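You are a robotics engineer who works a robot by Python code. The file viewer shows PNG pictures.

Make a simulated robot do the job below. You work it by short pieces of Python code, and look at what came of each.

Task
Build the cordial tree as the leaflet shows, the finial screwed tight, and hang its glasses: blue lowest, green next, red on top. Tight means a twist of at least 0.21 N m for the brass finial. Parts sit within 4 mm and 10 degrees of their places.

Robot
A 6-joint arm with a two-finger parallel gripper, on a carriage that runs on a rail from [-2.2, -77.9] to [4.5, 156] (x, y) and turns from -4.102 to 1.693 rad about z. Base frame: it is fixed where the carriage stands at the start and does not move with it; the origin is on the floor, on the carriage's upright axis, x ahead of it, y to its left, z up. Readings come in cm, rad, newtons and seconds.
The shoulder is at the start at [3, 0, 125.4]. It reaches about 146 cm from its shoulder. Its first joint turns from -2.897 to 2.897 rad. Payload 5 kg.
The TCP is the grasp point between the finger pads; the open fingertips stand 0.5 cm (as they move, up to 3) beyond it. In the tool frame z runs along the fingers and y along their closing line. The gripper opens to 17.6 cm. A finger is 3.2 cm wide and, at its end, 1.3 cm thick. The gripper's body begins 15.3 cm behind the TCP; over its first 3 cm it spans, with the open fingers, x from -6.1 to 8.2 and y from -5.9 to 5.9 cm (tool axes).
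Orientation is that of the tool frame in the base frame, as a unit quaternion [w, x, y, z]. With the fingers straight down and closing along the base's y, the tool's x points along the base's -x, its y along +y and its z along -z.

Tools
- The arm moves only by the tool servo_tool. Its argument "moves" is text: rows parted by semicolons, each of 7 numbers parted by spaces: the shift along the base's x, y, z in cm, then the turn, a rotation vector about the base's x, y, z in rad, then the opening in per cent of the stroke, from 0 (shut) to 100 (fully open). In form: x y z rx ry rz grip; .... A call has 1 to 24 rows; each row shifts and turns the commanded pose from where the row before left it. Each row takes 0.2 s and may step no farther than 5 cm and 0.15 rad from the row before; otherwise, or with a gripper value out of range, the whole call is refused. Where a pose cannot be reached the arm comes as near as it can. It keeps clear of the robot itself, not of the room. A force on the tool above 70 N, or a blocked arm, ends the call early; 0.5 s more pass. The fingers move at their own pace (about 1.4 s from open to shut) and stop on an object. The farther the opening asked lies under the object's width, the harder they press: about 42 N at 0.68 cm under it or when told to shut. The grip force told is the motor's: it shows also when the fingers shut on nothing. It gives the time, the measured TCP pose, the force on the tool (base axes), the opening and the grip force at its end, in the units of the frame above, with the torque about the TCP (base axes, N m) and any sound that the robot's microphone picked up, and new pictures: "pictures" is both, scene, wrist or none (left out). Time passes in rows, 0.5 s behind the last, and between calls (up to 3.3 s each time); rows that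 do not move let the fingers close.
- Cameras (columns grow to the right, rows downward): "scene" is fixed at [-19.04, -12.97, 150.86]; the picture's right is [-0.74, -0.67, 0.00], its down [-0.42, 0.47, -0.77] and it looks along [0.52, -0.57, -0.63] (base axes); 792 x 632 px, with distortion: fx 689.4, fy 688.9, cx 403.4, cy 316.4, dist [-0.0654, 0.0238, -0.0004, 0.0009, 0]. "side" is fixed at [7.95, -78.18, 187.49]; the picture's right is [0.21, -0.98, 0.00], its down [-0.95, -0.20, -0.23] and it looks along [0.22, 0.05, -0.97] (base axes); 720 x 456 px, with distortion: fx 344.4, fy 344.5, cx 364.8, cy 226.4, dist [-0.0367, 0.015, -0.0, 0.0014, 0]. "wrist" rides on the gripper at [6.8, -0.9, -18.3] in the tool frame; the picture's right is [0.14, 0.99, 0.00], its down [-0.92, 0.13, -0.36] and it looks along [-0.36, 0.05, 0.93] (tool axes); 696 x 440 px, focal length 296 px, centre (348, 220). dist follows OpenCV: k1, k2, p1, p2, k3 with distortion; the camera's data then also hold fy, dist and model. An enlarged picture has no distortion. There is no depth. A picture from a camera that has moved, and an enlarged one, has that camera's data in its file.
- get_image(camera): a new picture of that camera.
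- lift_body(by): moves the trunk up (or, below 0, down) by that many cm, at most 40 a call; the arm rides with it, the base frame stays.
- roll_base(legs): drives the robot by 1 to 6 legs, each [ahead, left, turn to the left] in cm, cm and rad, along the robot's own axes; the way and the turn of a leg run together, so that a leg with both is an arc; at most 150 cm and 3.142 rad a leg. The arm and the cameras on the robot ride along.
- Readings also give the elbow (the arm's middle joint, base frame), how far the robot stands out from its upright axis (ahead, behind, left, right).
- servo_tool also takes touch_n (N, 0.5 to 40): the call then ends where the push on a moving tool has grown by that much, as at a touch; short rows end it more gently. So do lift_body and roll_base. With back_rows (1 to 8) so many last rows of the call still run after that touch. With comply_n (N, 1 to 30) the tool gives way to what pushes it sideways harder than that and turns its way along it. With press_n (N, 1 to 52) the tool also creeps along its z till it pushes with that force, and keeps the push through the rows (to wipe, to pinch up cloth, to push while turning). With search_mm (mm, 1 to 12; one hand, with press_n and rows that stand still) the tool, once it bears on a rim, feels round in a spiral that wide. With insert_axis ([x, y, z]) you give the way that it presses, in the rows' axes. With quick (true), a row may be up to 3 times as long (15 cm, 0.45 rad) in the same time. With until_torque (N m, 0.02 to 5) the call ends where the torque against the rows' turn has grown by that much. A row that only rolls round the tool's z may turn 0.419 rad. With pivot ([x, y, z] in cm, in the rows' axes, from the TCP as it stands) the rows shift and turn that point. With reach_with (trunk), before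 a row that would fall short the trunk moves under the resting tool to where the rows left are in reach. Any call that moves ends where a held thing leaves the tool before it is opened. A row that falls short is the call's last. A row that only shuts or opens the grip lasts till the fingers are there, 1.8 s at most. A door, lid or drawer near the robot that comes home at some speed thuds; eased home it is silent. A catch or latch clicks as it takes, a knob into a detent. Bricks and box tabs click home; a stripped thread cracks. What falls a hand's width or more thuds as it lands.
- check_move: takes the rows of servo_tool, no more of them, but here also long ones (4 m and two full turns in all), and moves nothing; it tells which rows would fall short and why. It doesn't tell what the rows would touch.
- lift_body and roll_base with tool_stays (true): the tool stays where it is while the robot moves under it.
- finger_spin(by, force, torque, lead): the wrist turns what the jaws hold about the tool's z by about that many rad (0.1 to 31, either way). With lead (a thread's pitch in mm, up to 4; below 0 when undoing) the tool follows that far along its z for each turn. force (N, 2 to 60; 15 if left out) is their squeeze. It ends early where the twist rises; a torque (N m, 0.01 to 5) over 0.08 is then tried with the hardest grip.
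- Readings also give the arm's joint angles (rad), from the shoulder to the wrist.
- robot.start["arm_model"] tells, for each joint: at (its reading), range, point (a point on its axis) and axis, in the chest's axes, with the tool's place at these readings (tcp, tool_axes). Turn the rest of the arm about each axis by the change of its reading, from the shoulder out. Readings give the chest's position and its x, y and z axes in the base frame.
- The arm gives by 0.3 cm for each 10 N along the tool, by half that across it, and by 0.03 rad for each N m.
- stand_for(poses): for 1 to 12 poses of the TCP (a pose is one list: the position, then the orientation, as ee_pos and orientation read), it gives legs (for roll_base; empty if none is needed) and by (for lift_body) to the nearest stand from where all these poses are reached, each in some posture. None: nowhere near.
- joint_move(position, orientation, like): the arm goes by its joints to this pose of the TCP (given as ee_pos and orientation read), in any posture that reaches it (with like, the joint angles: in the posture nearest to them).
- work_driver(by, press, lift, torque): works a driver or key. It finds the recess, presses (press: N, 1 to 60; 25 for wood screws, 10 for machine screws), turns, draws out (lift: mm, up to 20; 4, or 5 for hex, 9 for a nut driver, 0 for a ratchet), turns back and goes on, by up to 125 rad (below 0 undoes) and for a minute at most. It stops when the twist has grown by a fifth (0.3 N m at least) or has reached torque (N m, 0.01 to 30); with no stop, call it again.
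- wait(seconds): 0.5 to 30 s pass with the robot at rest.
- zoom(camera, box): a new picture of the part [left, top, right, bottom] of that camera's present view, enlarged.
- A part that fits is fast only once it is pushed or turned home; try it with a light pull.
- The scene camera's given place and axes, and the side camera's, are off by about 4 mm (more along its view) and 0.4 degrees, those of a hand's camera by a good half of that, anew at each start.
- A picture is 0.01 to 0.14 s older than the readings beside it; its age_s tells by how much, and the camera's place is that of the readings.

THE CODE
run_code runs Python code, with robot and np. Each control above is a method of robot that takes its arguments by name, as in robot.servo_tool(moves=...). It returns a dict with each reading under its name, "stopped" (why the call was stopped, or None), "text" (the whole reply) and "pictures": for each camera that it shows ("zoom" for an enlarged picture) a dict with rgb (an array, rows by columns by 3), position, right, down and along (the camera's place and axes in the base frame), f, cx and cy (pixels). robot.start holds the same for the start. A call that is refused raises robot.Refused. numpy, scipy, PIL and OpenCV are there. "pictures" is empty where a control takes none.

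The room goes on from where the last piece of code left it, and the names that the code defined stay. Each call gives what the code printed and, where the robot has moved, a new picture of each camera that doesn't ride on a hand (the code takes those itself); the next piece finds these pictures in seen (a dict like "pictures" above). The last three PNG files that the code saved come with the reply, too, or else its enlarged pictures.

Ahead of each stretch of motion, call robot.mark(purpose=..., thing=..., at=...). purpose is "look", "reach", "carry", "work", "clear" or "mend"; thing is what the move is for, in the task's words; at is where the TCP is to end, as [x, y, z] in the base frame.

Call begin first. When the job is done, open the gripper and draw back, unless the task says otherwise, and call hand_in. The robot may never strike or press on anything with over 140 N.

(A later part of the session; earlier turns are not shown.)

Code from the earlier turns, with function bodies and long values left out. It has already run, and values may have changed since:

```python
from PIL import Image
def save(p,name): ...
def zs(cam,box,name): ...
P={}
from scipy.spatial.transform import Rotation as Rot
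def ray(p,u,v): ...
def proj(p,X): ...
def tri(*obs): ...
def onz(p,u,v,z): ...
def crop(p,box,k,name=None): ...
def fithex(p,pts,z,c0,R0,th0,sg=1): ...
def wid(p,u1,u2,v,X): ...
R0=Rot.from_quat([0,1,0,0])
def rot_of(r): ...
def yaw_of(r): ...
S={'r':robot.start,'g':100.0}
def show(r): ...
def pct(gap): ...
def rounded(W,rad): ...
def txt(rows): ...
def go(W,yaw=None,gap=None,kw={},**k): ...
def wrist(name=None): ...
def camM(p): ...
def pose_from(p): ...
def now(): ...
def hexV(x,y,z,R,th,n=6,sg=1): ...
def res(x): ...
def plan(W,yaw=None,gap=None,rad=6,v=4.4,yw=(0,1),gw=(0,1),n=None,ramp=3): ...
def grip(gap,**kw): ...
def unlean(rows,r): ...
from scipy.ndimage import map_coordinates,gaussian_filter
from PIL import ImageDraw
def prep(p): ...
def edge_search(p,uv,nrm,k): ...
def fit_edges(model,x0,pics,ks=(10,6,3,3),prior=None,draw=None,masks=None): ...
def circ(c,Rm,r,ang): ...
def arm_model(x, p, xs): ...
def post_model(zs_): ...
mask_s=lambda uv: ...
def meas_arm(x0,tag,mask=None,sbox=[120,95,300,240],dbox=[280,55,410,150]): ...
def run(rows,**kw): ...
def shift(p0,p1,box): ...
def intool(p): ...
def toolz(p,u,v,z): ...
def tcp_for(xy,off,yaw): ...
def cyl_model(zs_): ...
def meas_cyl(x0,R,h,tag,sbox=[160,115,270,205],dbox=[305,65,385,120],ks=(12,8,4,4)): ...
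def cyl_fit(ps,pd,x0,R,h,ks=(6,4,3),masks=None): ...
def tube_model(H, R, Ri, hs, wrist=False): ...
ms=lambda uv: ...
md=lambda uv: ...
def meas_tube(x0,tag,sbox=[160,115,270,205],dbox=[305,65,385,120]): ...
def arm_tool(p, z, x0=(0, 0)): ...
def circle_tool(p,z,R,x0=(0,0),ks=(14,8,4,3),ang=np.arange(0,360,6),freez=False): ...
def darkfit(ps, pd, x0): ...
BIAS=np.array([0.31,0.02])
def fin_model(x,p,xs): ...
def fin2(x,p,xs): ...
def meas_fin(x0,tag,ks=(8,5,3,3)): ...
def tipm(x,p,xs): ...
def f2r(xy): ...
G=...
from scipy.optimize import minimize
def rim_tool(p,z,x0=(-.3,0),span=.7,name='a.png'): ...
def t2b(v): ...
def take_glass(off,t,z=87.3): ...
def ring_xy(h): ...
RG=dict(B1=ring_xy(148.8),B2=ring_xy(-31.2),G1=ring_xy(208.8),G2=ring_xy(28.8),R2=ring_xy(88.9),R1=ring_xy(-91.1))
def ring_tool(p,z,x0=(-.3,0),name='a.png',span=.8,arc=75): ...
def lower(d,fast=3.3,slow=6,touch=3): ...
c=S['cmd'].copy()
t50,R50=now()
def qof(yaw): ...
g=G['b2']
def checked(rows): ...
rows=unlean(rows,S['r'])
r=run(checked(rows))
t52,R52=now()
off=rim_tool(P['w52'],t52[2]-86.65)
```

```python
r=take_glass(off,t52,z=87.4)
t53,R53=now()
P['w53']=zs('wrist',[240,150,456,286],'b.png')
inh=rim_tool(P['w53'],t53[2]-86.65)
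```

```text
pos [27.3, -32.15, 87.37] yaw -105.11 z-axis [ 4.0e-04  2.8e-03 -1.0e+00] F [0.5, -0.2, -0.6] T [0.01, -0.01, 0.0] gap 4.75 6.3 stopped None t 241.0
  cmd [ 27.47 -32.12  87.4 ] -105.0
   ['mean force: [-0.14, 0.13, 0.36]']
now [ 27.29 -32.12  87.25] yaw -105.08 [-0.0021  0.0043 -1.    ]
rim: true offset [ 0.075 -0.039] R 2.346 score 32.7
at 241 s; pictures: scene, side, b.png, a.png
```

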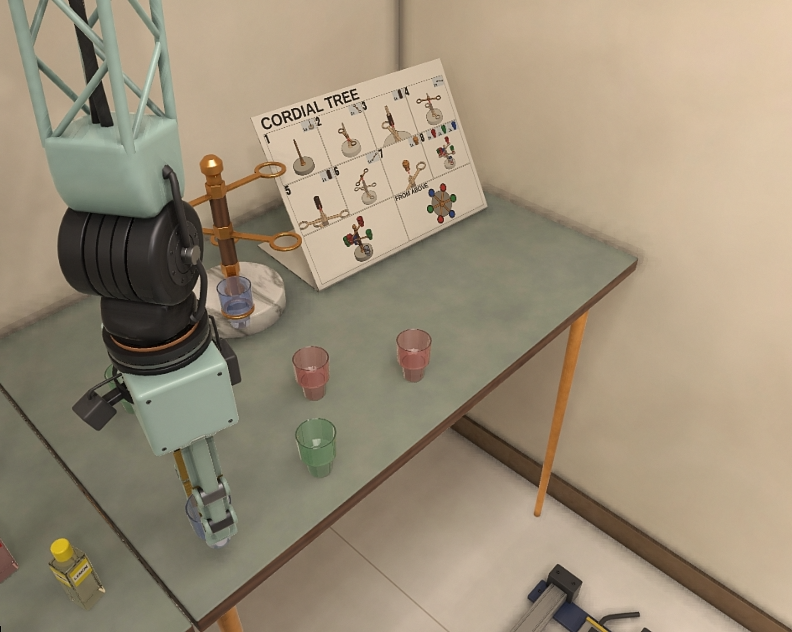

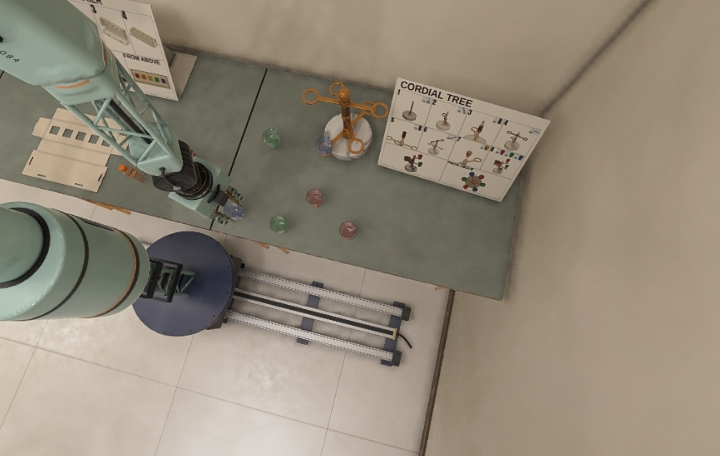

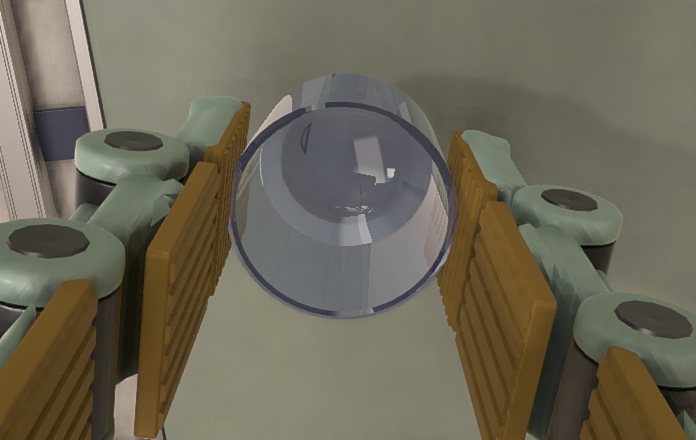

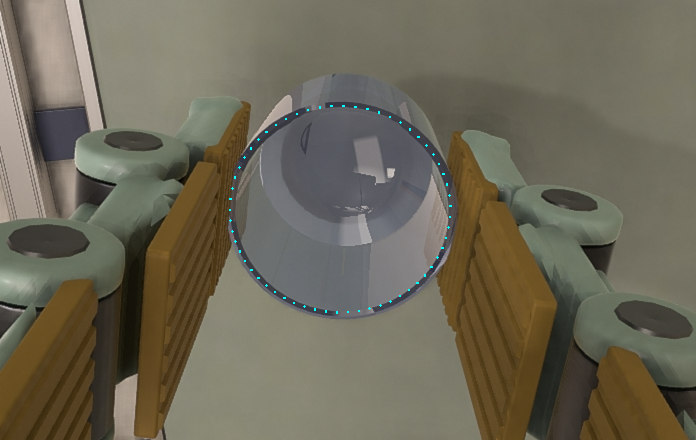

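```python
r=run([[0,0,0,0,0,0,pct(4.2)]])
assert r['finger_force']>10
c=S['cmd'].copy();T=RG['B2']-t2b(inh)[:2]
robot.mark(purpose='carry',thing='second blue glass',at=[T[0],T[1],91.8])
rows=plan([[c[0],c[1],97],[62,-49,113.5],[T[0],T[1],113.5],[T[0],T[1],103]],rad=[6,8,5],v=4.2,ramp=4)
print(len(rows));r=run(checked(rows))
t54,R54=now()
P['w54']=zs('wrist',[160,60,540,340],'b.png')
P['s54']=zs('scene',[120,60,340,300],'a.png')
```

```text
pos [27.3, -32.15, 87.37] yaw -105.11 z-axis [ 4.0e-04  2.8e-03 -1.0e+00] F [0.8, 0.3, 0.7] T [-0.02, 0.01, 0.02] gap 4.75 27.1 stopped None t 241.8
  cmd [ 27.47 -32.12  87.4 ] -105.0
   ['mean force: [0.23, -0.05, 0.19]']
22
pos [69.59, -66.28, 103.17] yaw -105.11 z-axis [ 0.  0. -1.] F [0.1, -0.7, -0.6] T [0.0, 0.02, 0.01] gap 4.75 26.1 stopped None t 246.7
  cmd [ 69.52 -66.02 103.  ] -105.0
now [ 69.68 -66.19 103.11] yaw -105.12 [-7.e-04 -6.e-04 -1.e+00]
at 247 s; pictures: scene, side, b.png, a.png
```

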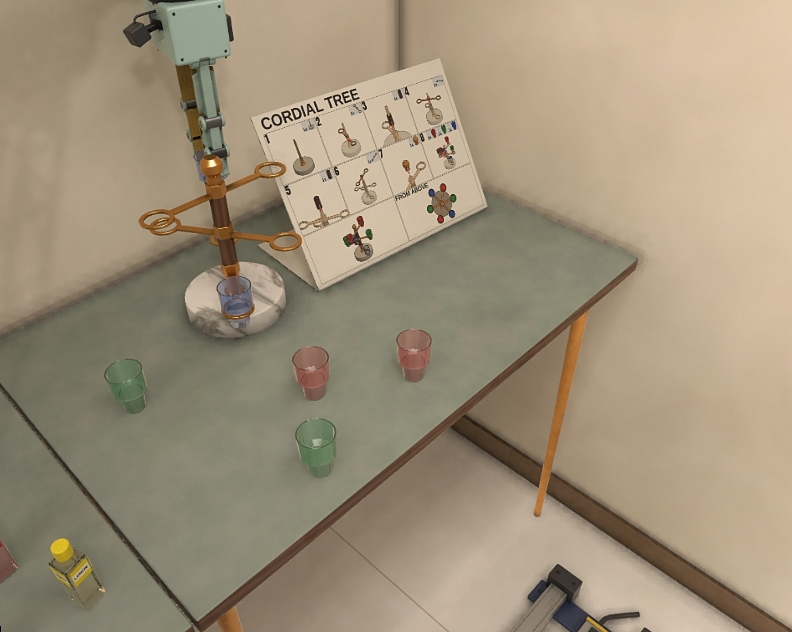

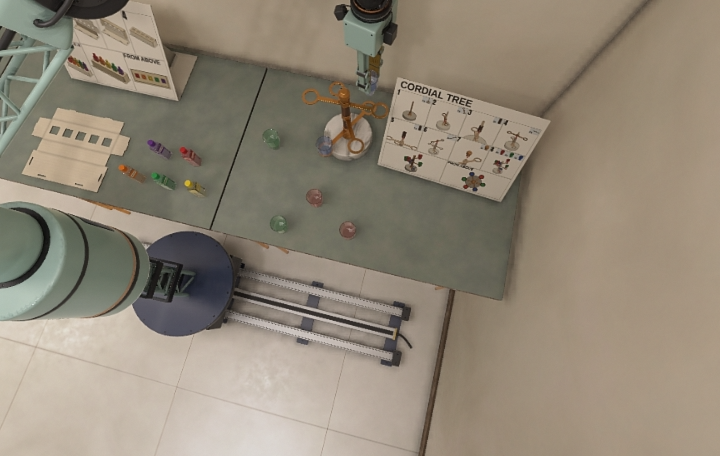

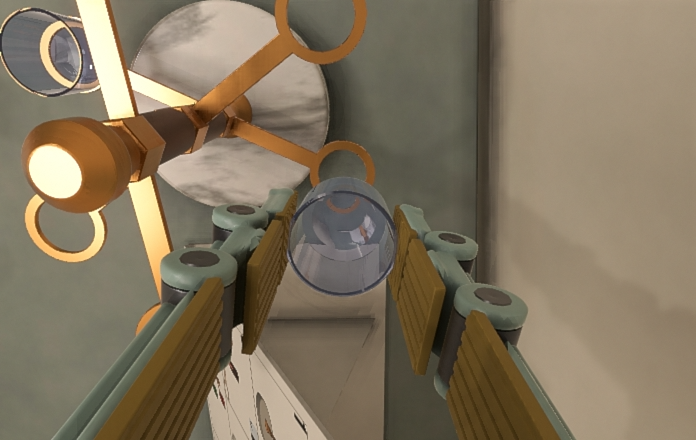

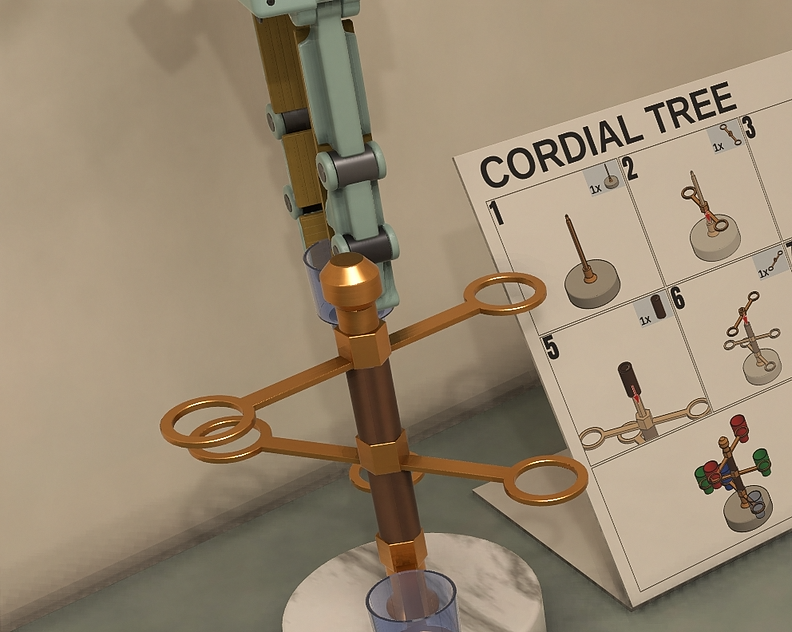

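```python
def ring_tool(p,z,x0=(-.3,0),name='a.png',span=.8,arc=(-75,75)):
    q=intool(p);im=prep(p);br=(im[...,0]-im[...,2])/(im.sum(-1)+30)*300;an=np.radians(np.arange(arc[0],arc[1]+1,3));ai=np.radians(np.arange(-35,36,3))
    def smp(x,R,zz,a):
        uv=proj(q,circ(np.array([x[0],x[1],zz]),np.eye(3),R,a)[0]);return map_coordinates(br,[uv[:,1],uv[:,0]],order=1,mode='nearest')
    def sc(x): return -(smp(x,2.41-.06,z+.4,an)-smp(x,2.41+.06,z+.4,an)).mean()
    best=min(((sc([a,b]),a,b) for a in x0[0]+np.arange(-span,span+.01,.04) for b in x0[1]+np.arange(-span,span+.01,.04)))
    o=minimize(sc,best[1:],method='Nelder-Mead',options=dict(initial_simplex=np.array(best[1:])+np.vstack([np.zeros(2),.02*np.eye(2)])))
    I=Image.fromarray(p['rgb'].astype('uint8')).resize((p['rgb'].shape[1]*2,p['rgb'].shape[0]*2),Image.BICUBIC);dr=ImageDraw.Draw(I)
    for R,zz,a_ in ((2.41,z+.4,an[::2]),(1.84,z,np.radians(np.arange(0,360,10)))):
        for u,v in 2*proj(q,circ(np.array([*o.x,zz]),np.eye(3),R,a_)[0])+.5: dr.ellipse([u-1,v-1,u+1,v+1],fill=(0,255,255))
    I.crop((350,100,1050,760)).save(name);print('ring: true offset',(o.x+BIAS).round(3),'score %.1f'%-o.fun);return o.x+BIAS
P['w54b']=zs('wrist',[240,100,456,276],'b.png')
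ro=ring_tool(P['w54b'],t54[2]-87.3,arc=(-50,90),name='b.png')
inh=rim_tool(P['w54b'],t53[2]-86.65)
d=t2b(ro-inh);print(d)
assert np.linalg.norm(d)<0.8
c=S['cmd'].copy()
r=go([np.r_[(c+d)[:2],95.6]],v=1.8,ramp=2)
t55,R55=now()
P['w55']=zs('wrist',[240,110,456,286],'a.png')
inh=rim_tool(P['w55'],t53[2]-86.65)
ro=ring_tool(P['w55'],t55[2]-87.3,arc=(-50,75),name='c.png');print(t2b(ro-inh))
P['s55']=zs('scene',[120,40,340,280],'a.png')
```

```text
ring: true offset [ 0.033 -0.047] score 44.7
rim: true offset [0.103 0.02 ] R 2.331 score 37.0
[-0.08222406 -0.05101508  0.        ]
6 rows
pos [69.38, -66.11, 95.58] yaw -105.11 z-axis [ 0.0016  0.0012 -1.    ] F [-0.5, -0.1, -1.3] T [-0.04, 0.0, 0.01] gap 4.75 26.1 stopped None t 248.3
  cmd [ 69.44 -66.07  95.6 ] -105.0
now [ 69.3  -66.08  95.51] yaw -105.09 [ 4.0e-04  1.8e-03 -1.0e+00]
rim: true offset [0.065 0.052] R 2.360 score 35.9
ring: true offset [0.008 0.139] score 52.0
[ 0.06955113 -0.07742864  0.        ]
at 248 s; pictures: scene, side, b.png, c.png, a.png
```

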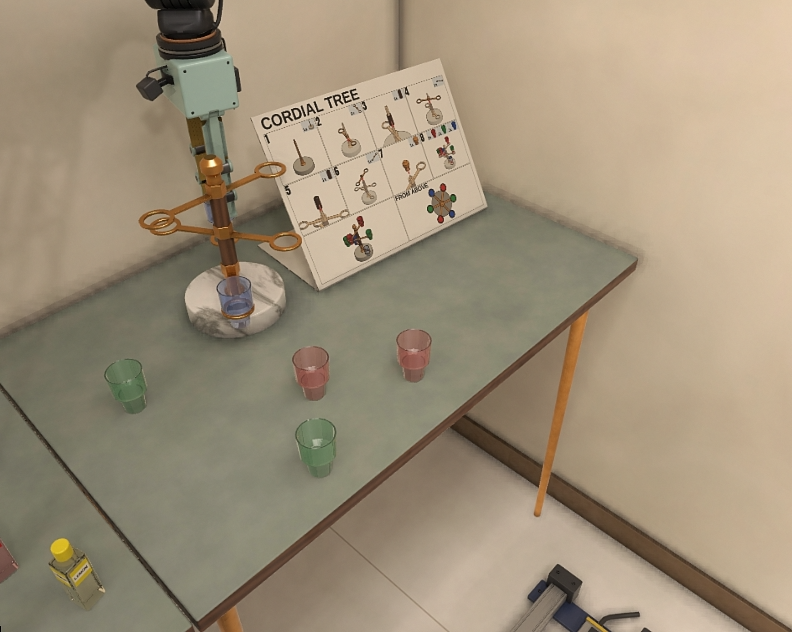

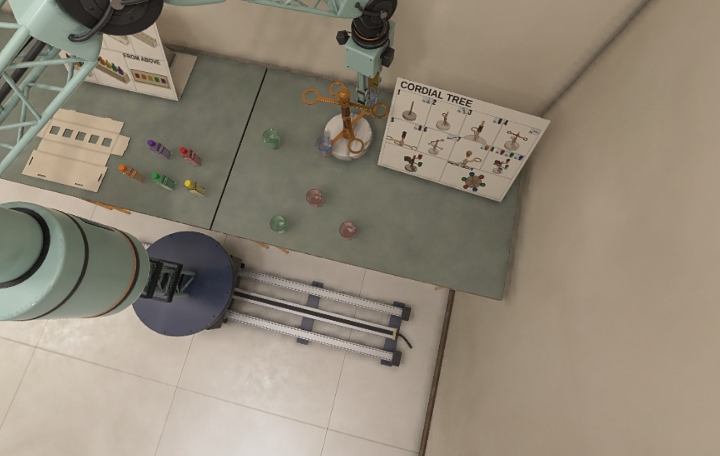

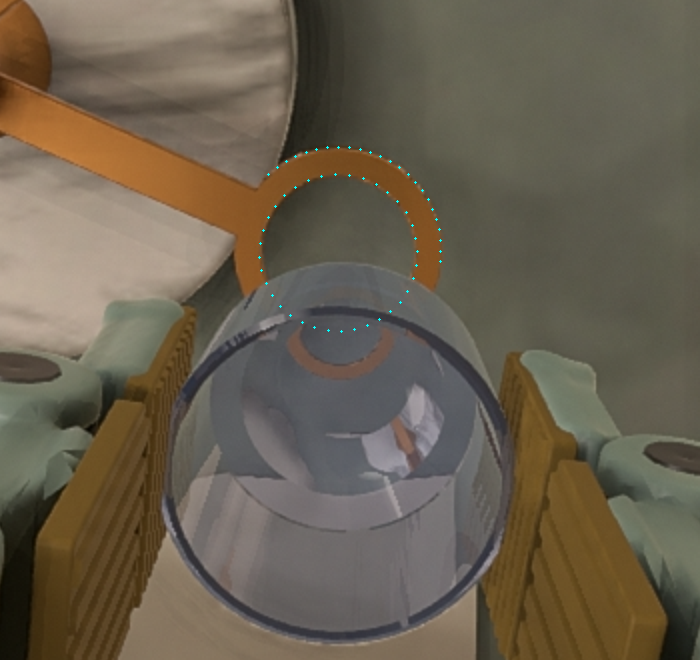

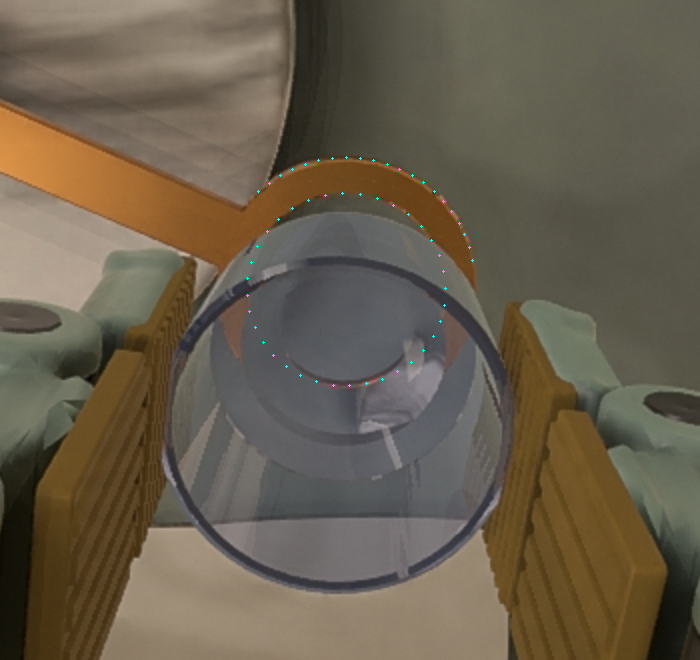

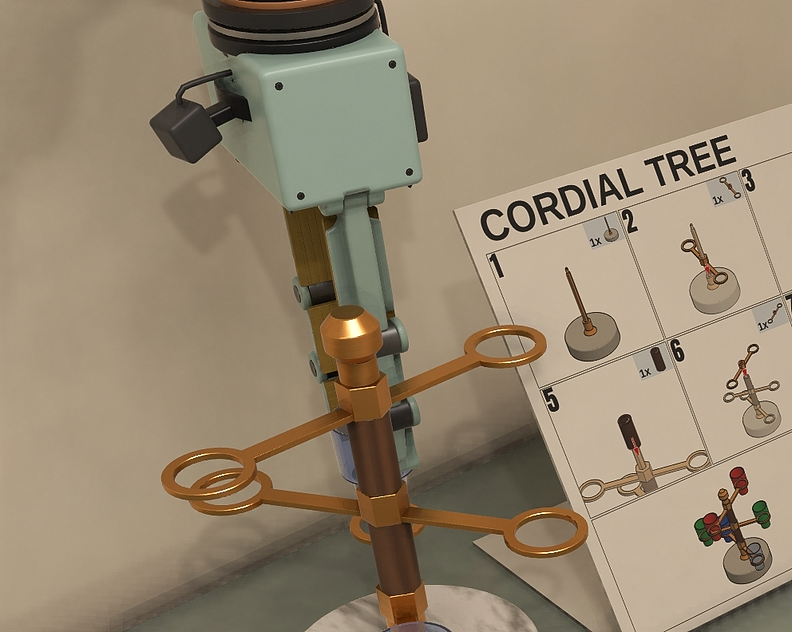

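```python
r=lower([0.04,-0.05],fast=3.2,slow=5)
t56,R56=now()
P['w56']=zs('wrist',[240,110,456,286],'b.png')
P['s56']=zs('scene',[170,190,280,280],'a.png')
```

```text
pos [69.47, -65.98, 91.78] yaw -105.11 z-axis [ 0.  0. -1.] F [1.1, 0.9, 0.9] T [0.02, 0.01, -0.01] gap 4.75 26.3 stopped stopped in row 10: the force on the tool changed by as much as was asked; the commanded pose now lies on the row's line, as far along as the tool got t 251.2
  cmd [ 69.48 -66.12  91.78] -105.0
now [ 69.51 -66.09  91.67] yaw -105.13 [-1.5e-03  1.0e-04 -1.0e+00]
at 251 s; pictures: scene, side, b.png, a.png
```

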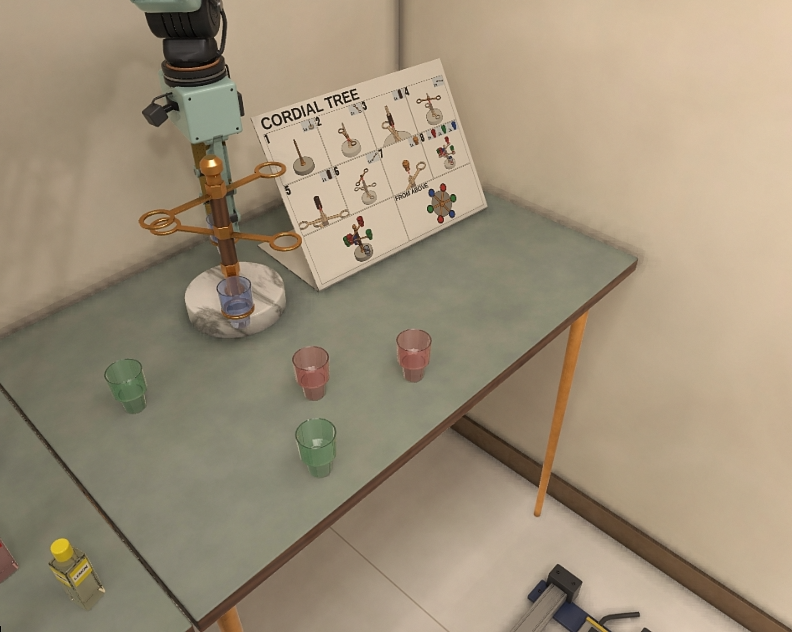

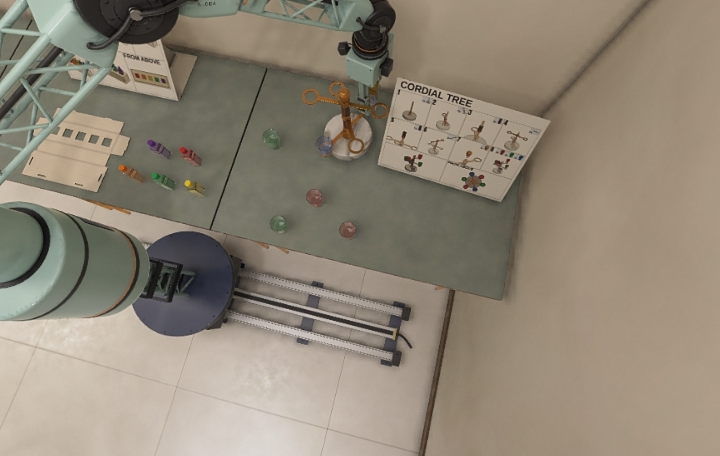

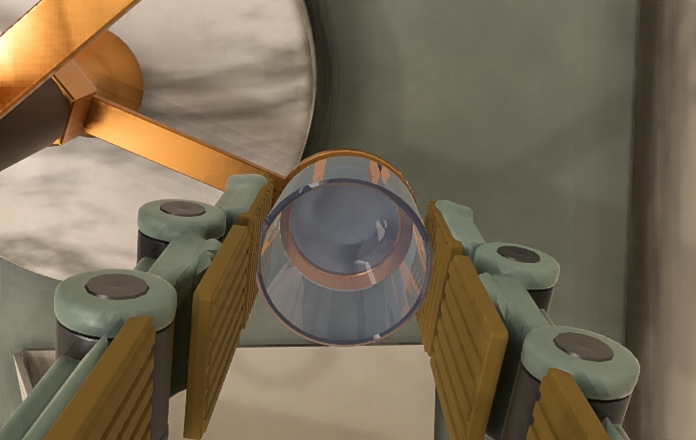

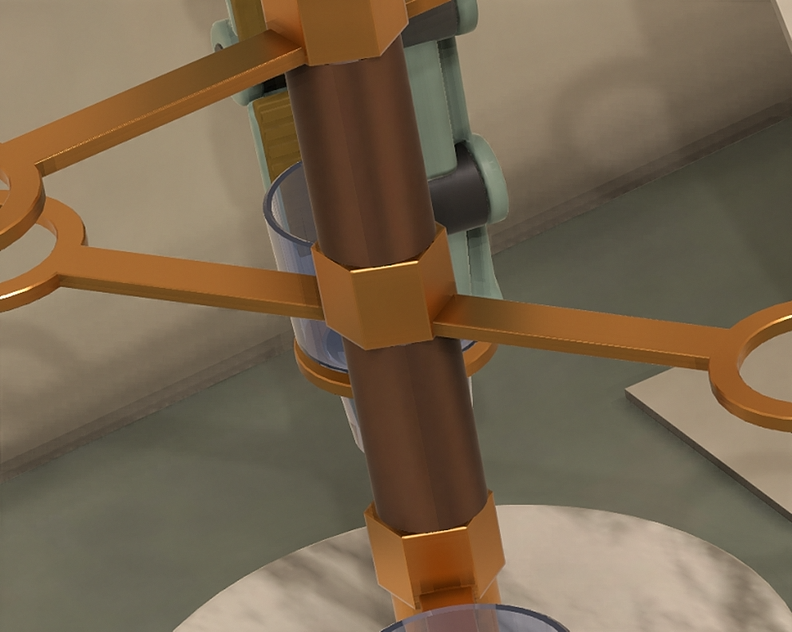

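```python
c=S['cmd'].copy();g=G['g2']
robot.mark(purpose='clear',thing='second blue glass',at=[c[0],c[1],110])
gs=S['g'];S['g']=pct(6.5)
rows=checked(plan([[c[0],c[1],113],[g[0],g[1],108],[g[0],g[1],91.8]],yaw=-61,rad=[5,9],yw=(.35,.88),v=4.2))
r=run([[0,0,0,0,0,0,pct(6.5)]])
robot.mark(purpose='reach',thing='first green glass',at=[g[0],g[1],87.4])
r=run(rows)
t57,R57=now()
P['w57']=zs('wrist',[240,130,456,266],'b.png')
off=rim_tool(P['w57'],t57[2]-86.65)
```

```text
pos [69.41, -66.21, 91.7] yaw -105.11 z-axis [ 0.0016  0.0012 -1.    ] F [-0.2, -0.5, -0.2] T [0.01, -0.04, 0.02] gap 6.46 0.3 stopped None t 251.7
  cmd [ 69.48 -66.12  91.78] -105.0
   ['mean force: [-0.05, 0.01, 0.19]']
pos [53.81, -36.94, 91.57] yaw -61.18 z-axis [-0.0024  0.0038 -1.    ] F [-0.4, -0.3, 0.2] T [-0.02, -0.02, 0.02] gap 6.44 0.0 stopped None t 256.0
  cmd [ 53.66 -36.91  91.8 ] -61.0
now [ 53.73 -36.96  91.52] yaw -61.20 [-0.001   0.0025 -1.    ]
rim: true offset [-0.007 -0.283] R 2.342 score 50.9
at 256 s; pictures: scene, side, b.png, a.png
```

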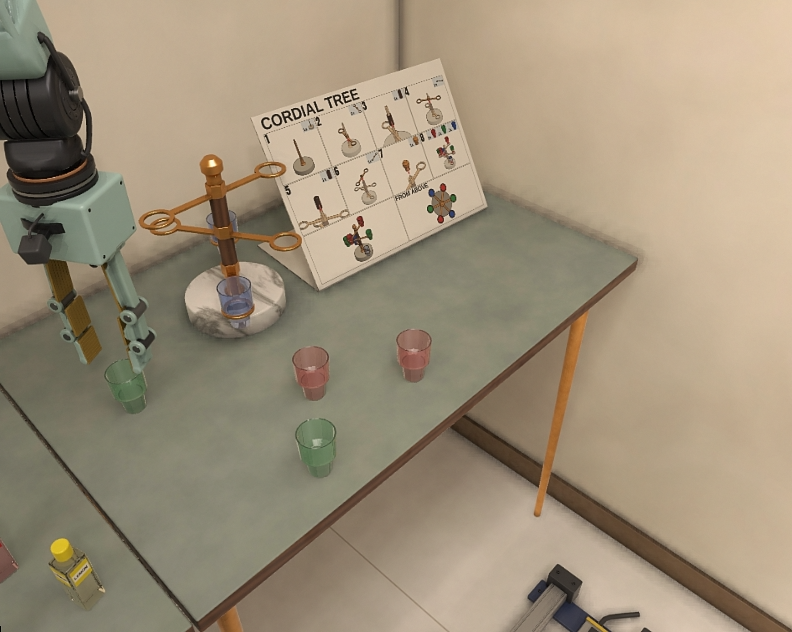

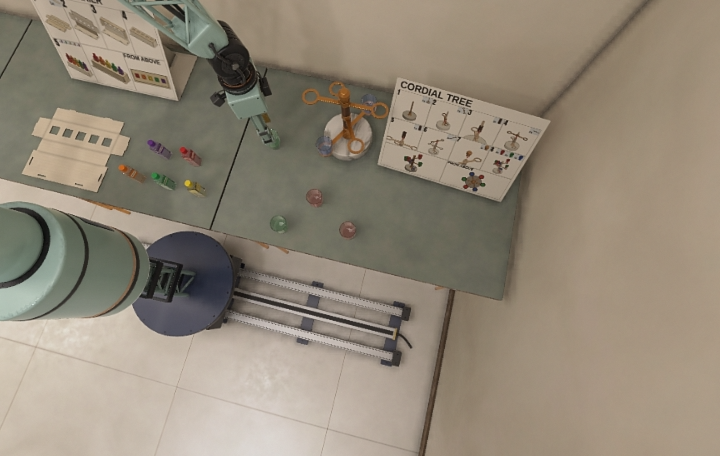

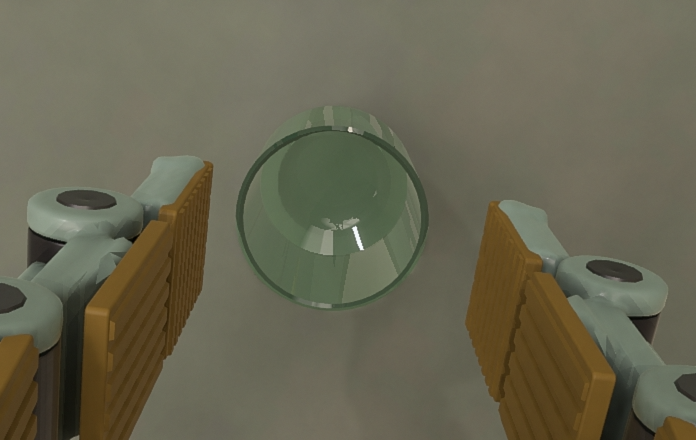

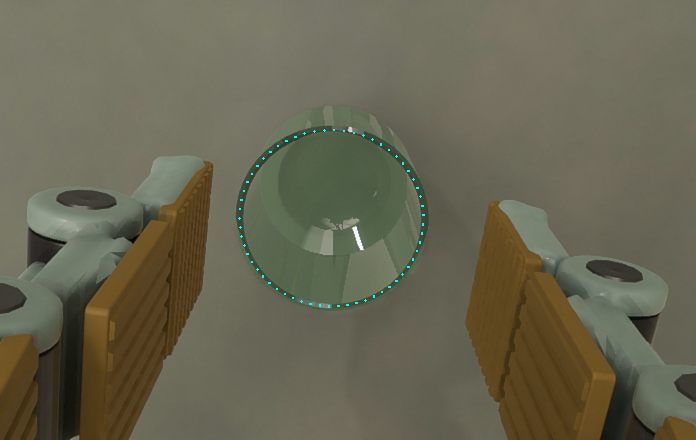

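```python
def take_glass(off,t,z=87.4,w=4.35):
    c=S['cmd'].copy();d=t2b(off)+0.5*np.r_[(t-c)[:2]-[0.08,-0.1],0];e=np.r_[(c+d)[:2],z]
    rows=plan([np.r_[e[:2],c[2]-1.5],e],v=1.6,ramp=2,rad=1)
    return run(rows+[[0,0,0,0,0,0,pct(5.4)]]+[[0,0,0,0,0,0,pct(w)]]*3)
r=take_glass(off,t57)
t58,R58=now()
P['w58']=zs('wrist',[240,150,456,286],'b.png')
inh=rim_tool(P['w58'],t58[2]-86.65)
```

```text
pos [53.55, -37.07, 87.36] yaw -61.18 z-axis [-0.0024  0.0038 -1.    ] F [0.6, -0.2, 0.5] T [0.01, 0.03, 0.01] gap 4.77 23.8 stopped None t 258.4
  cmd [ 53.41 -37.03  87.4 ] -61.0
   ['mean force: [0.19, 0.08, 0.01]']
now [ 53.54 -37.15  87.21] yaw -61.27 [ 9.0e-04  3.3e-03 -1.0e+00]
rim: true offset [0.089 0.052] R 2.341 score 25.4
at 258 s; pictures: scene, side, b.png, a.png
```

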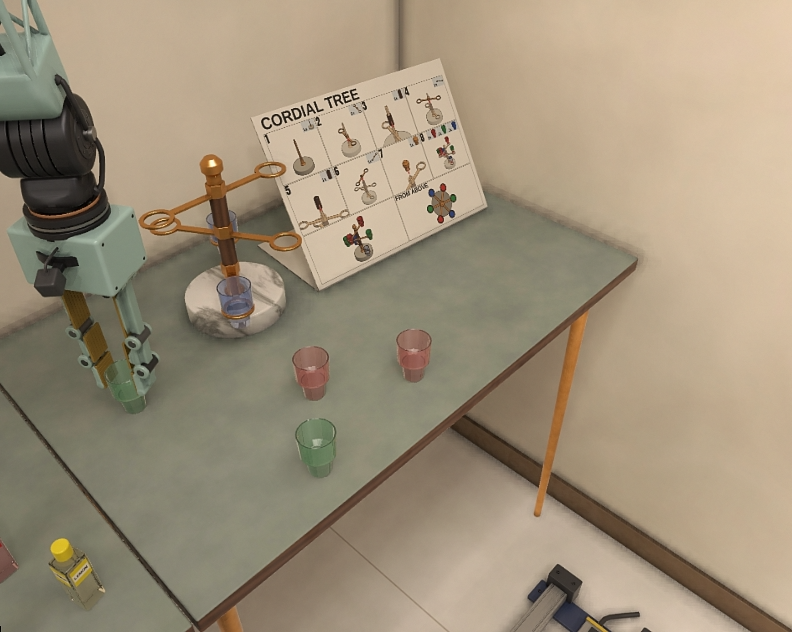

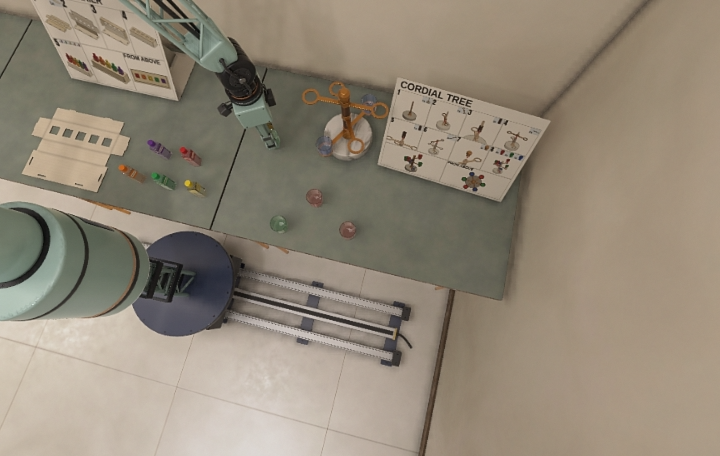

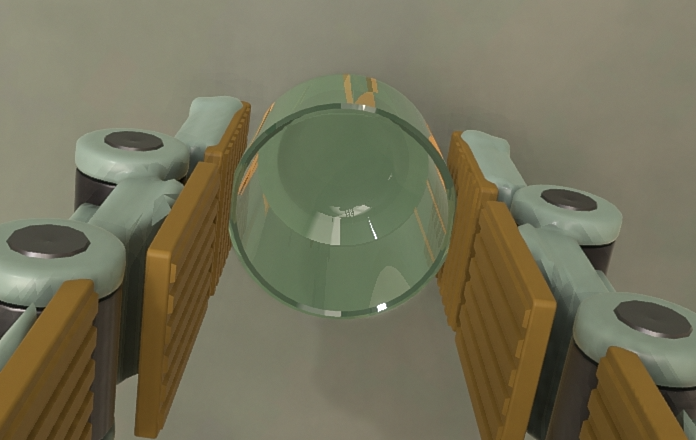

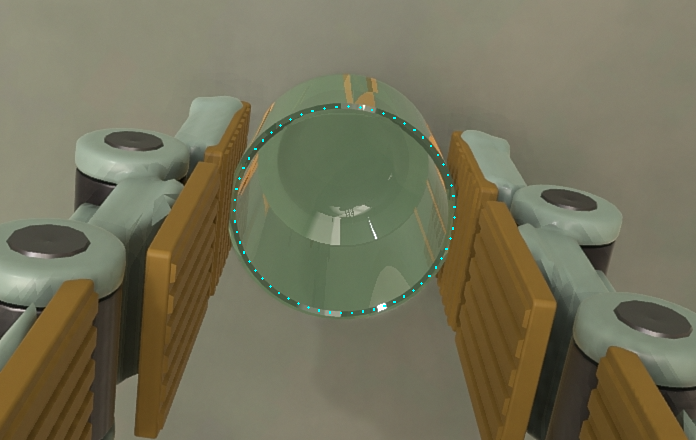

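```python
inh[1]=0
c=S['cmd'].copy();T=RG['G2']+[-0.05,-0.1]-t2b(inh)[:2]
robot.mark(purpose='carry',thing='first green glass',at=[T[0],T[1],98.9])
r=run(checked(plan([[c[0],c[1],98],[64.5,-45,112],[T[0],T[1],112],[T[0],T[1],102.8]],rad=[6,6,5],v=3.6,ramp=4)))
t59,R59=now()
P['w59']=zs('wrist',[240,110,456,286],'a.png')
inh=rim_tool(P['w59'],t58[2]-86.65);inh[1]=0
ro=ring_tool(P['w59'],t59[2]-94.4,arc=(-60,75),name='c.png');d=t2b(ro-inh);print(d)
P['s59']=zs('scene',[100,120,260,260],'b.png')
```

```text
pos [69.8, -56.28, 102.73] yaw -61.18 z-axis [-0.0041  0.0048 -1.    ] F [0.8, 0.0, -1.8] T [-0.01, 0.02, 0.01] gap 4.77 22.8 stopped None t 262.2
  cmd [ 69.71 -56.12 102.8 ] -61.0
now [ 69.8  -56.39 102.63] yaw -61.29 [ 0.0014  0.0034 -1.    ]
rim: true offset [0.081 0.042] R 2.340 score 24.8
ring: true offset [0.313 0.084] score 58.9
[-0.03953494  0.24367252  0.        ]
at 262 s; pictures: scene, side, a.png, c.png, b.png
```

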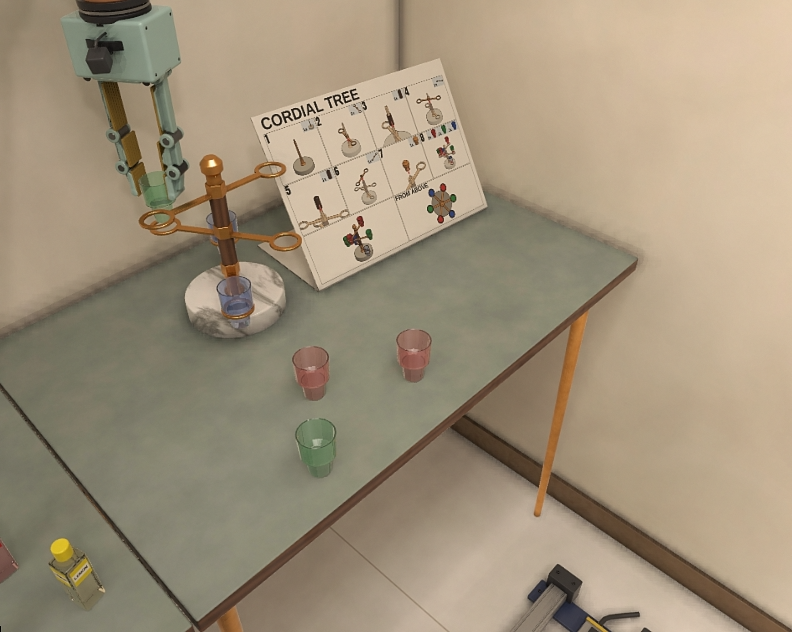

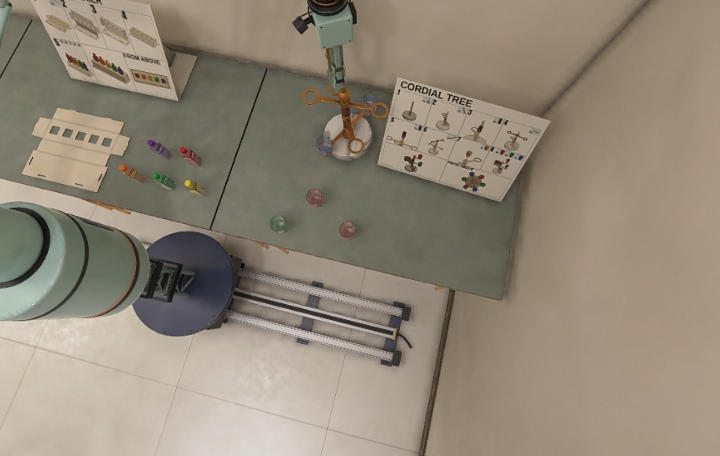

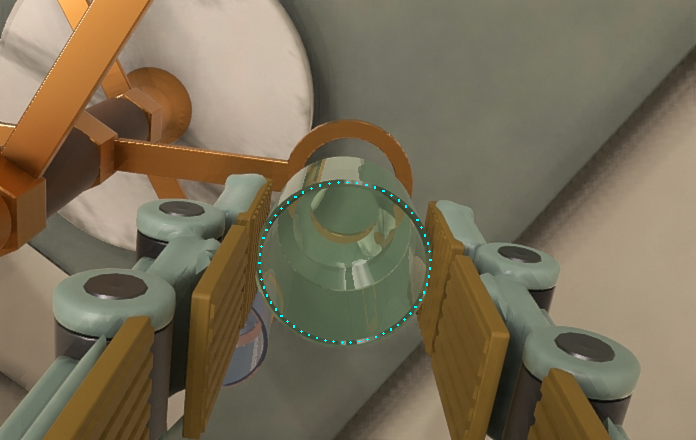

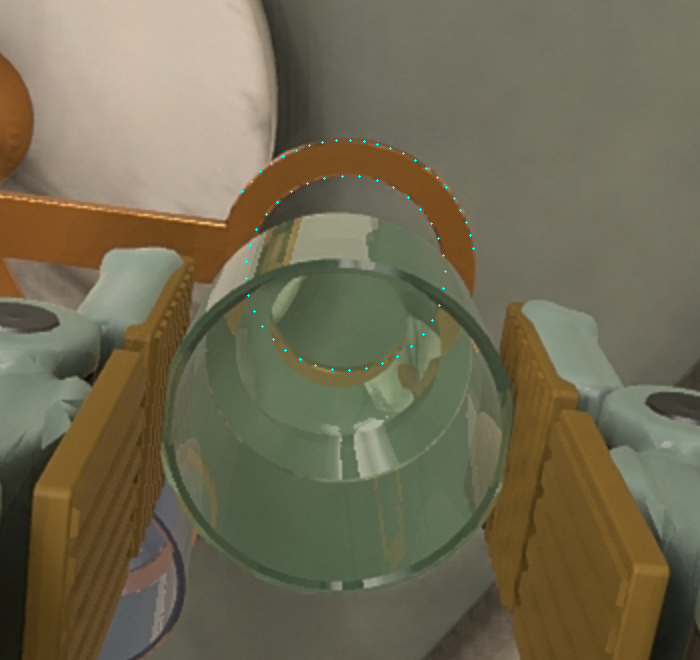

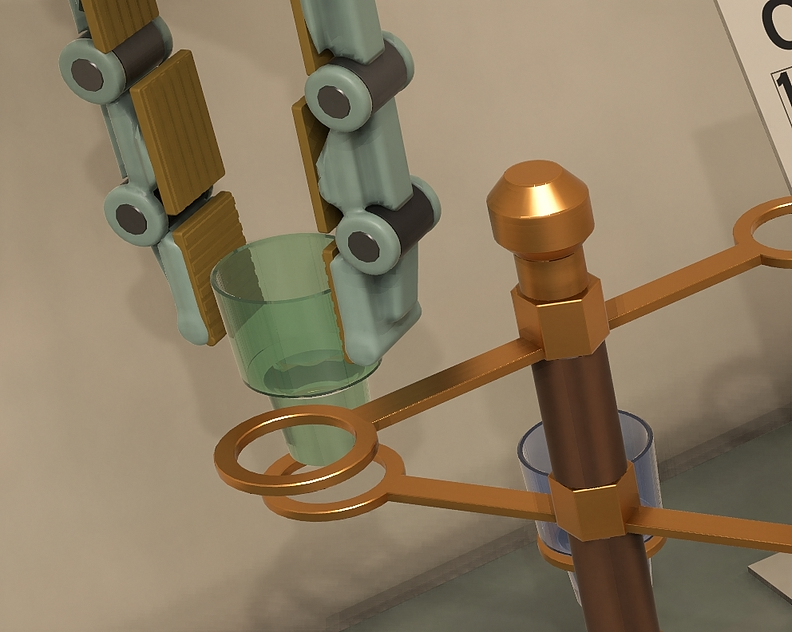

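```python
r=lower([-0.03,0.21],fast=3.3,slow=5)
t60,R60=now()
P['w60']=zs('wrist',[240,110,456,286],'b.png')
P['s60']=zs('scene',[115,170,225,260],'a.png')
```

```text
pos [69.77, -56.12, 98.81] yaw -61.18 z-axis [-0.0041  0.0048 -1.    ] F [-0.2, -0.1, 0.3] T [0.01, 0.0, 0.0] gap 4.77 23.3 stopped stopped in row 9: the force on the tool changed by as much as was asked; the commanded pose now lies on the row's line, as far along as the tool got t 264.9
  cmd [ 69.68 -55.91  98.81] -61.0
now [ 69.74 -56.08  98.79] yaw -61.24 [-6.0e-04  2.8e-03 -1.0e+00]
at 265 s; pictures: scene, side, b.png, a.png
```

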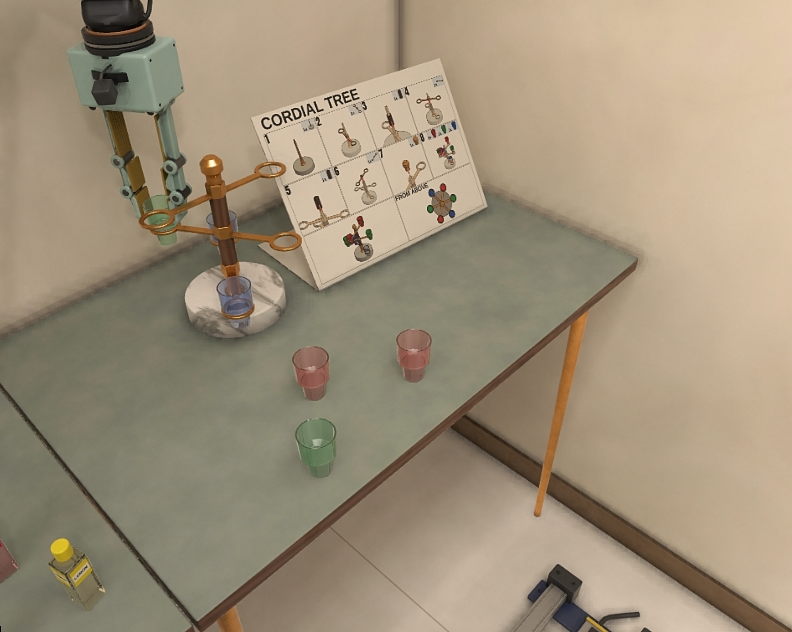

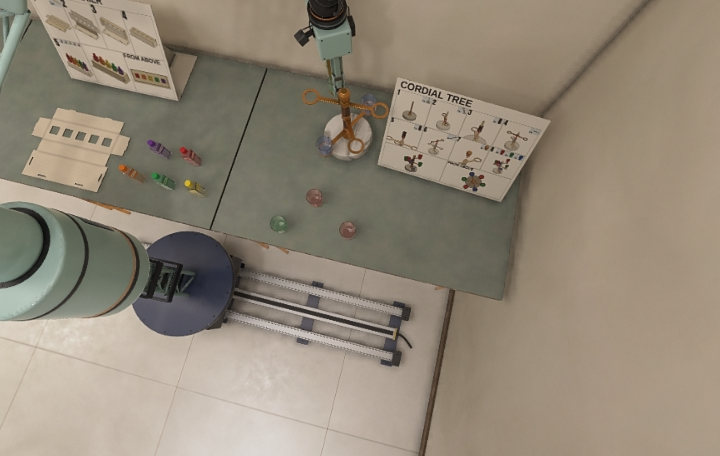

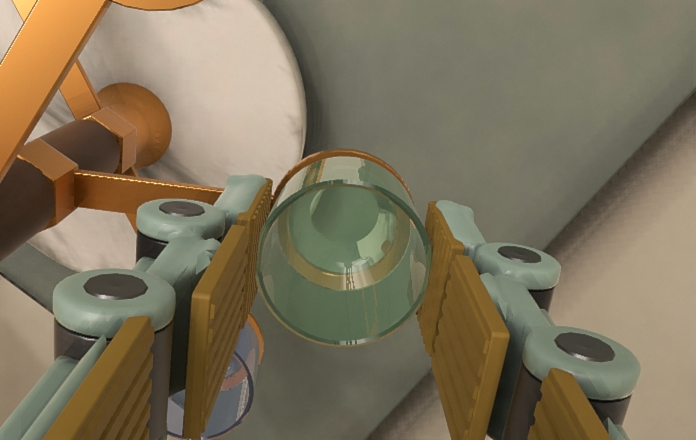

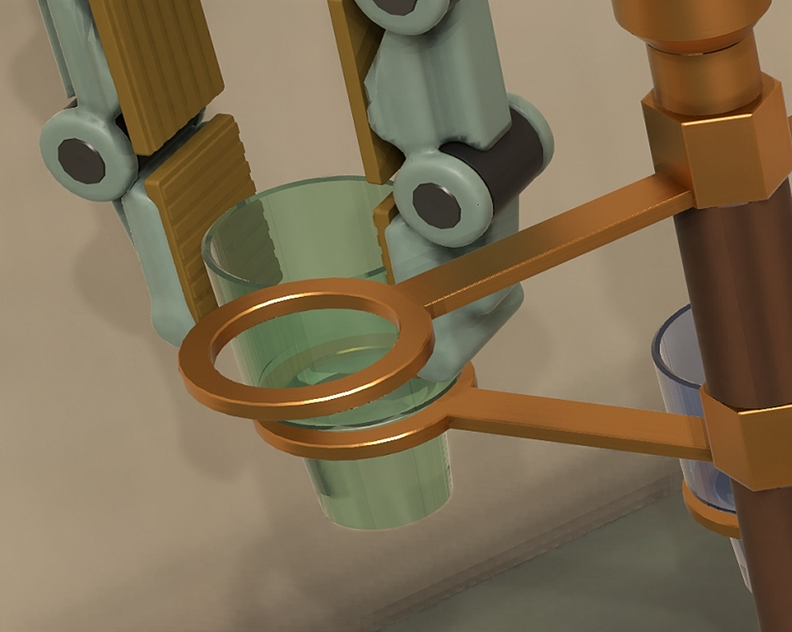

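```python
c=S['cmd'].copy();g=G['g1']
robot.mark(purpose='clear',thing='first green glass',at=[c[0],c[1],108])
S['g']=pct(6.5)
rows=checked(plan([[c[0],c[1],111.5],[57,-48,110.5],[g[0],g[1],102],[g[0],g[1],91.8]],rad=[5,7,7],v=4.3))
r=run([[0,0,0,0,0,0,pct(6.5)]])
robot.mark(purpose='reach',thing='second green glass',at=[g[0],g[1],87.4])
r=run(rows)
t61,R61=now()
P['w61']=zs('wrist',[240,130,456,266],'b.png')
off=rim_tool(P['w61'],t61[2]-86.65)
```

```text
pos [69.86, -56.12, 98.83] yaw -61.18 z-axis [-0.0041  0.0048 -1.    ] F [-0.4, -0.5, -0.7] T [-0.07, 0.02, 0.01] gap 6.52 0.1 stopped None t 265.6
  cmd [ 69.68 -55.91  98.81] -61.0
   ['mean force: [0.02, -0.11, 0.01]']
pos [26.11, -47.33, 91.84] yaw -61.18 z-axis [ 3.0e-04  4.5e-03 -1.0e+00] F [-0.4, -0.7, 0.1] T [0.04, -0.01, 0.0] gap 6.52 0.0 stopped None t 269.6
  cmd [ 26.06 -47.2   91.8 ] -61.0
now [ 26.18 -47.39  91.79] yaw -61.11 [-5.0e-04  5.4e-03 -1.0e+00]
rim: true offset [0.047 0.09 ] R 2.339 score 52.5
at 270 s; pictures: scene, side, b.png, a.png
```

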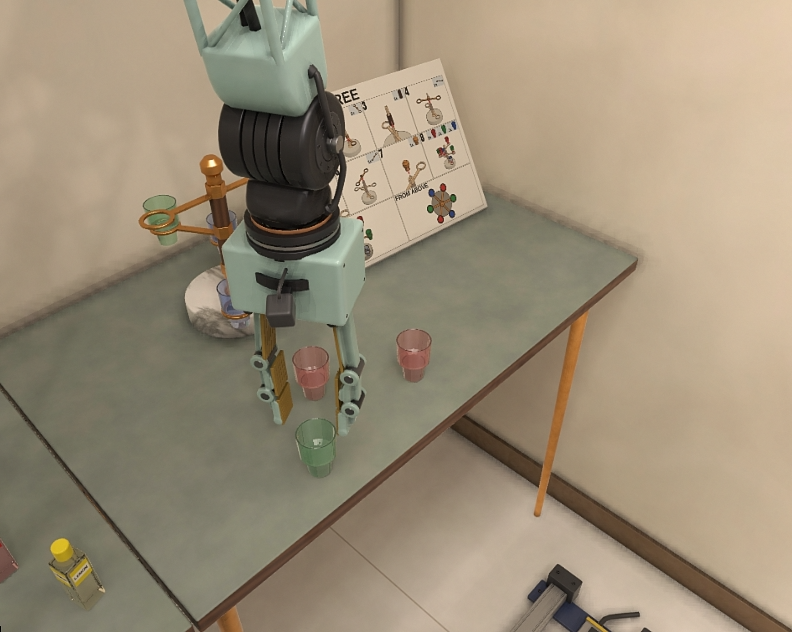

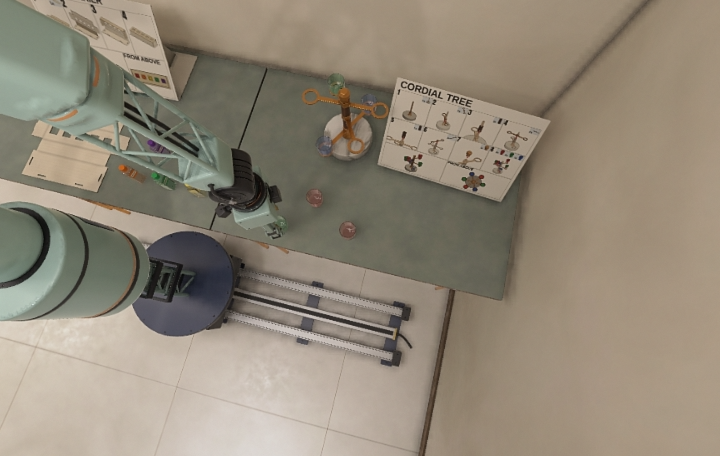

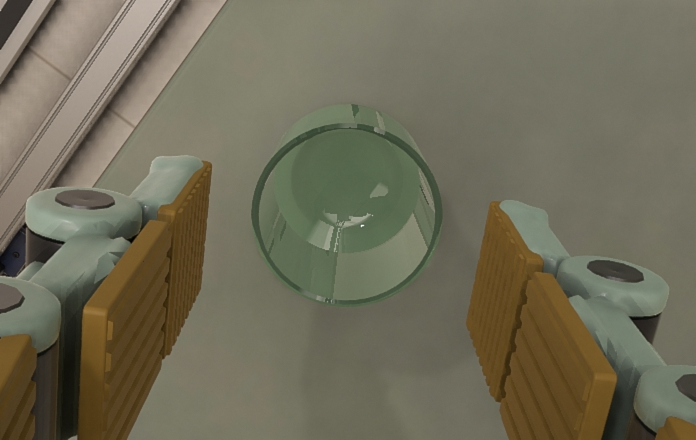

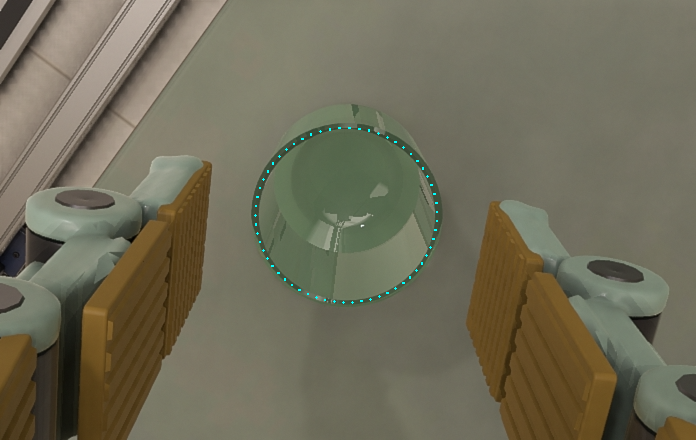

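```python
r=take_glass(off,t61,w=4.4)
t62,R62=now()
P['w62']=zs('wrist',[240,150,456,286],'b.png')
inh=rim_tool(P['w62'],t62[2]-86.65,name='b.png')
assert 10<r['finger_force'] and 4.6<r['finger_gap']<5.05 and np.linalg.norm(inh)<0.3
inh[1]=0
c=S['cmd'].copy();T=RG['G1']+[0,-0.08]-t2b(inh)[:2]
robot.mark(purpose='carry',thing='second green glass',at=[T[0],T[1],98.9])
r=run(checked(plan([[c[0],c[1],101],[T[0],T[1],107],[T[0],T[1],102.8]],rad=[6,4],v=3.6,ramp=4)))
t63,R63=now()
P['w63']=zs('wrist',[240,110,456,286],'a.png')
inh=rim_tool(P['w63'],t62[2]-86.65);inh[1]=0
ro=ring_tool(P['w63'],t63[2]-94.4,arc=(-75,60),name='c.png');d=t2b(ro-inh);print(d)
P['s63']=zs('scene',[200,140,360,280],'b.png')
```

```text
pos [26.11, -47.09, 87.26] yaw -61.34 z-axis [-0.001  -0.0017 -1.    ] F [-0.2, 0.1, 0.7] T [0.03, 0.0, 0.0] gap 4.86 23.9 stopped None t 272.2
  cmd [ 26.13 -47.16  87.4 ] -61.0
   ['mean force: [-0.2, 0.08, 0.17]']
now [ 26.01 -47.24  87.27] yaw -61.34 [ 0.002  -0.0019 -1.    ]
rim: true offset [-0.046  0.038] R 2.342 score 26.2
pos [52.25, -65.65, 102.75] yaw -61.34 z-axis [-0.001  -0.0017 -1.    ] F [0.2, -0.1, -0.8] T [0.03, 0.0, -0.02] gap 4.86 23.2 stopped None t 276.0
  cmd [ 52.16 -65.62 102.8 ] -61.0
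now [ 52.3  -65.74 102.72] yaw -61.16 [ 0.0027 -0.001  -1.    ]
rim: true offset [-0.082  0.056] R 2.365 score 31.6
ring: true offset [-0.093 -0.121] score 60.8
[-0.10025022 -0.06844408  0.        ]
at 276 s; pictures: scene, side, a.png, c.png, b.png
```

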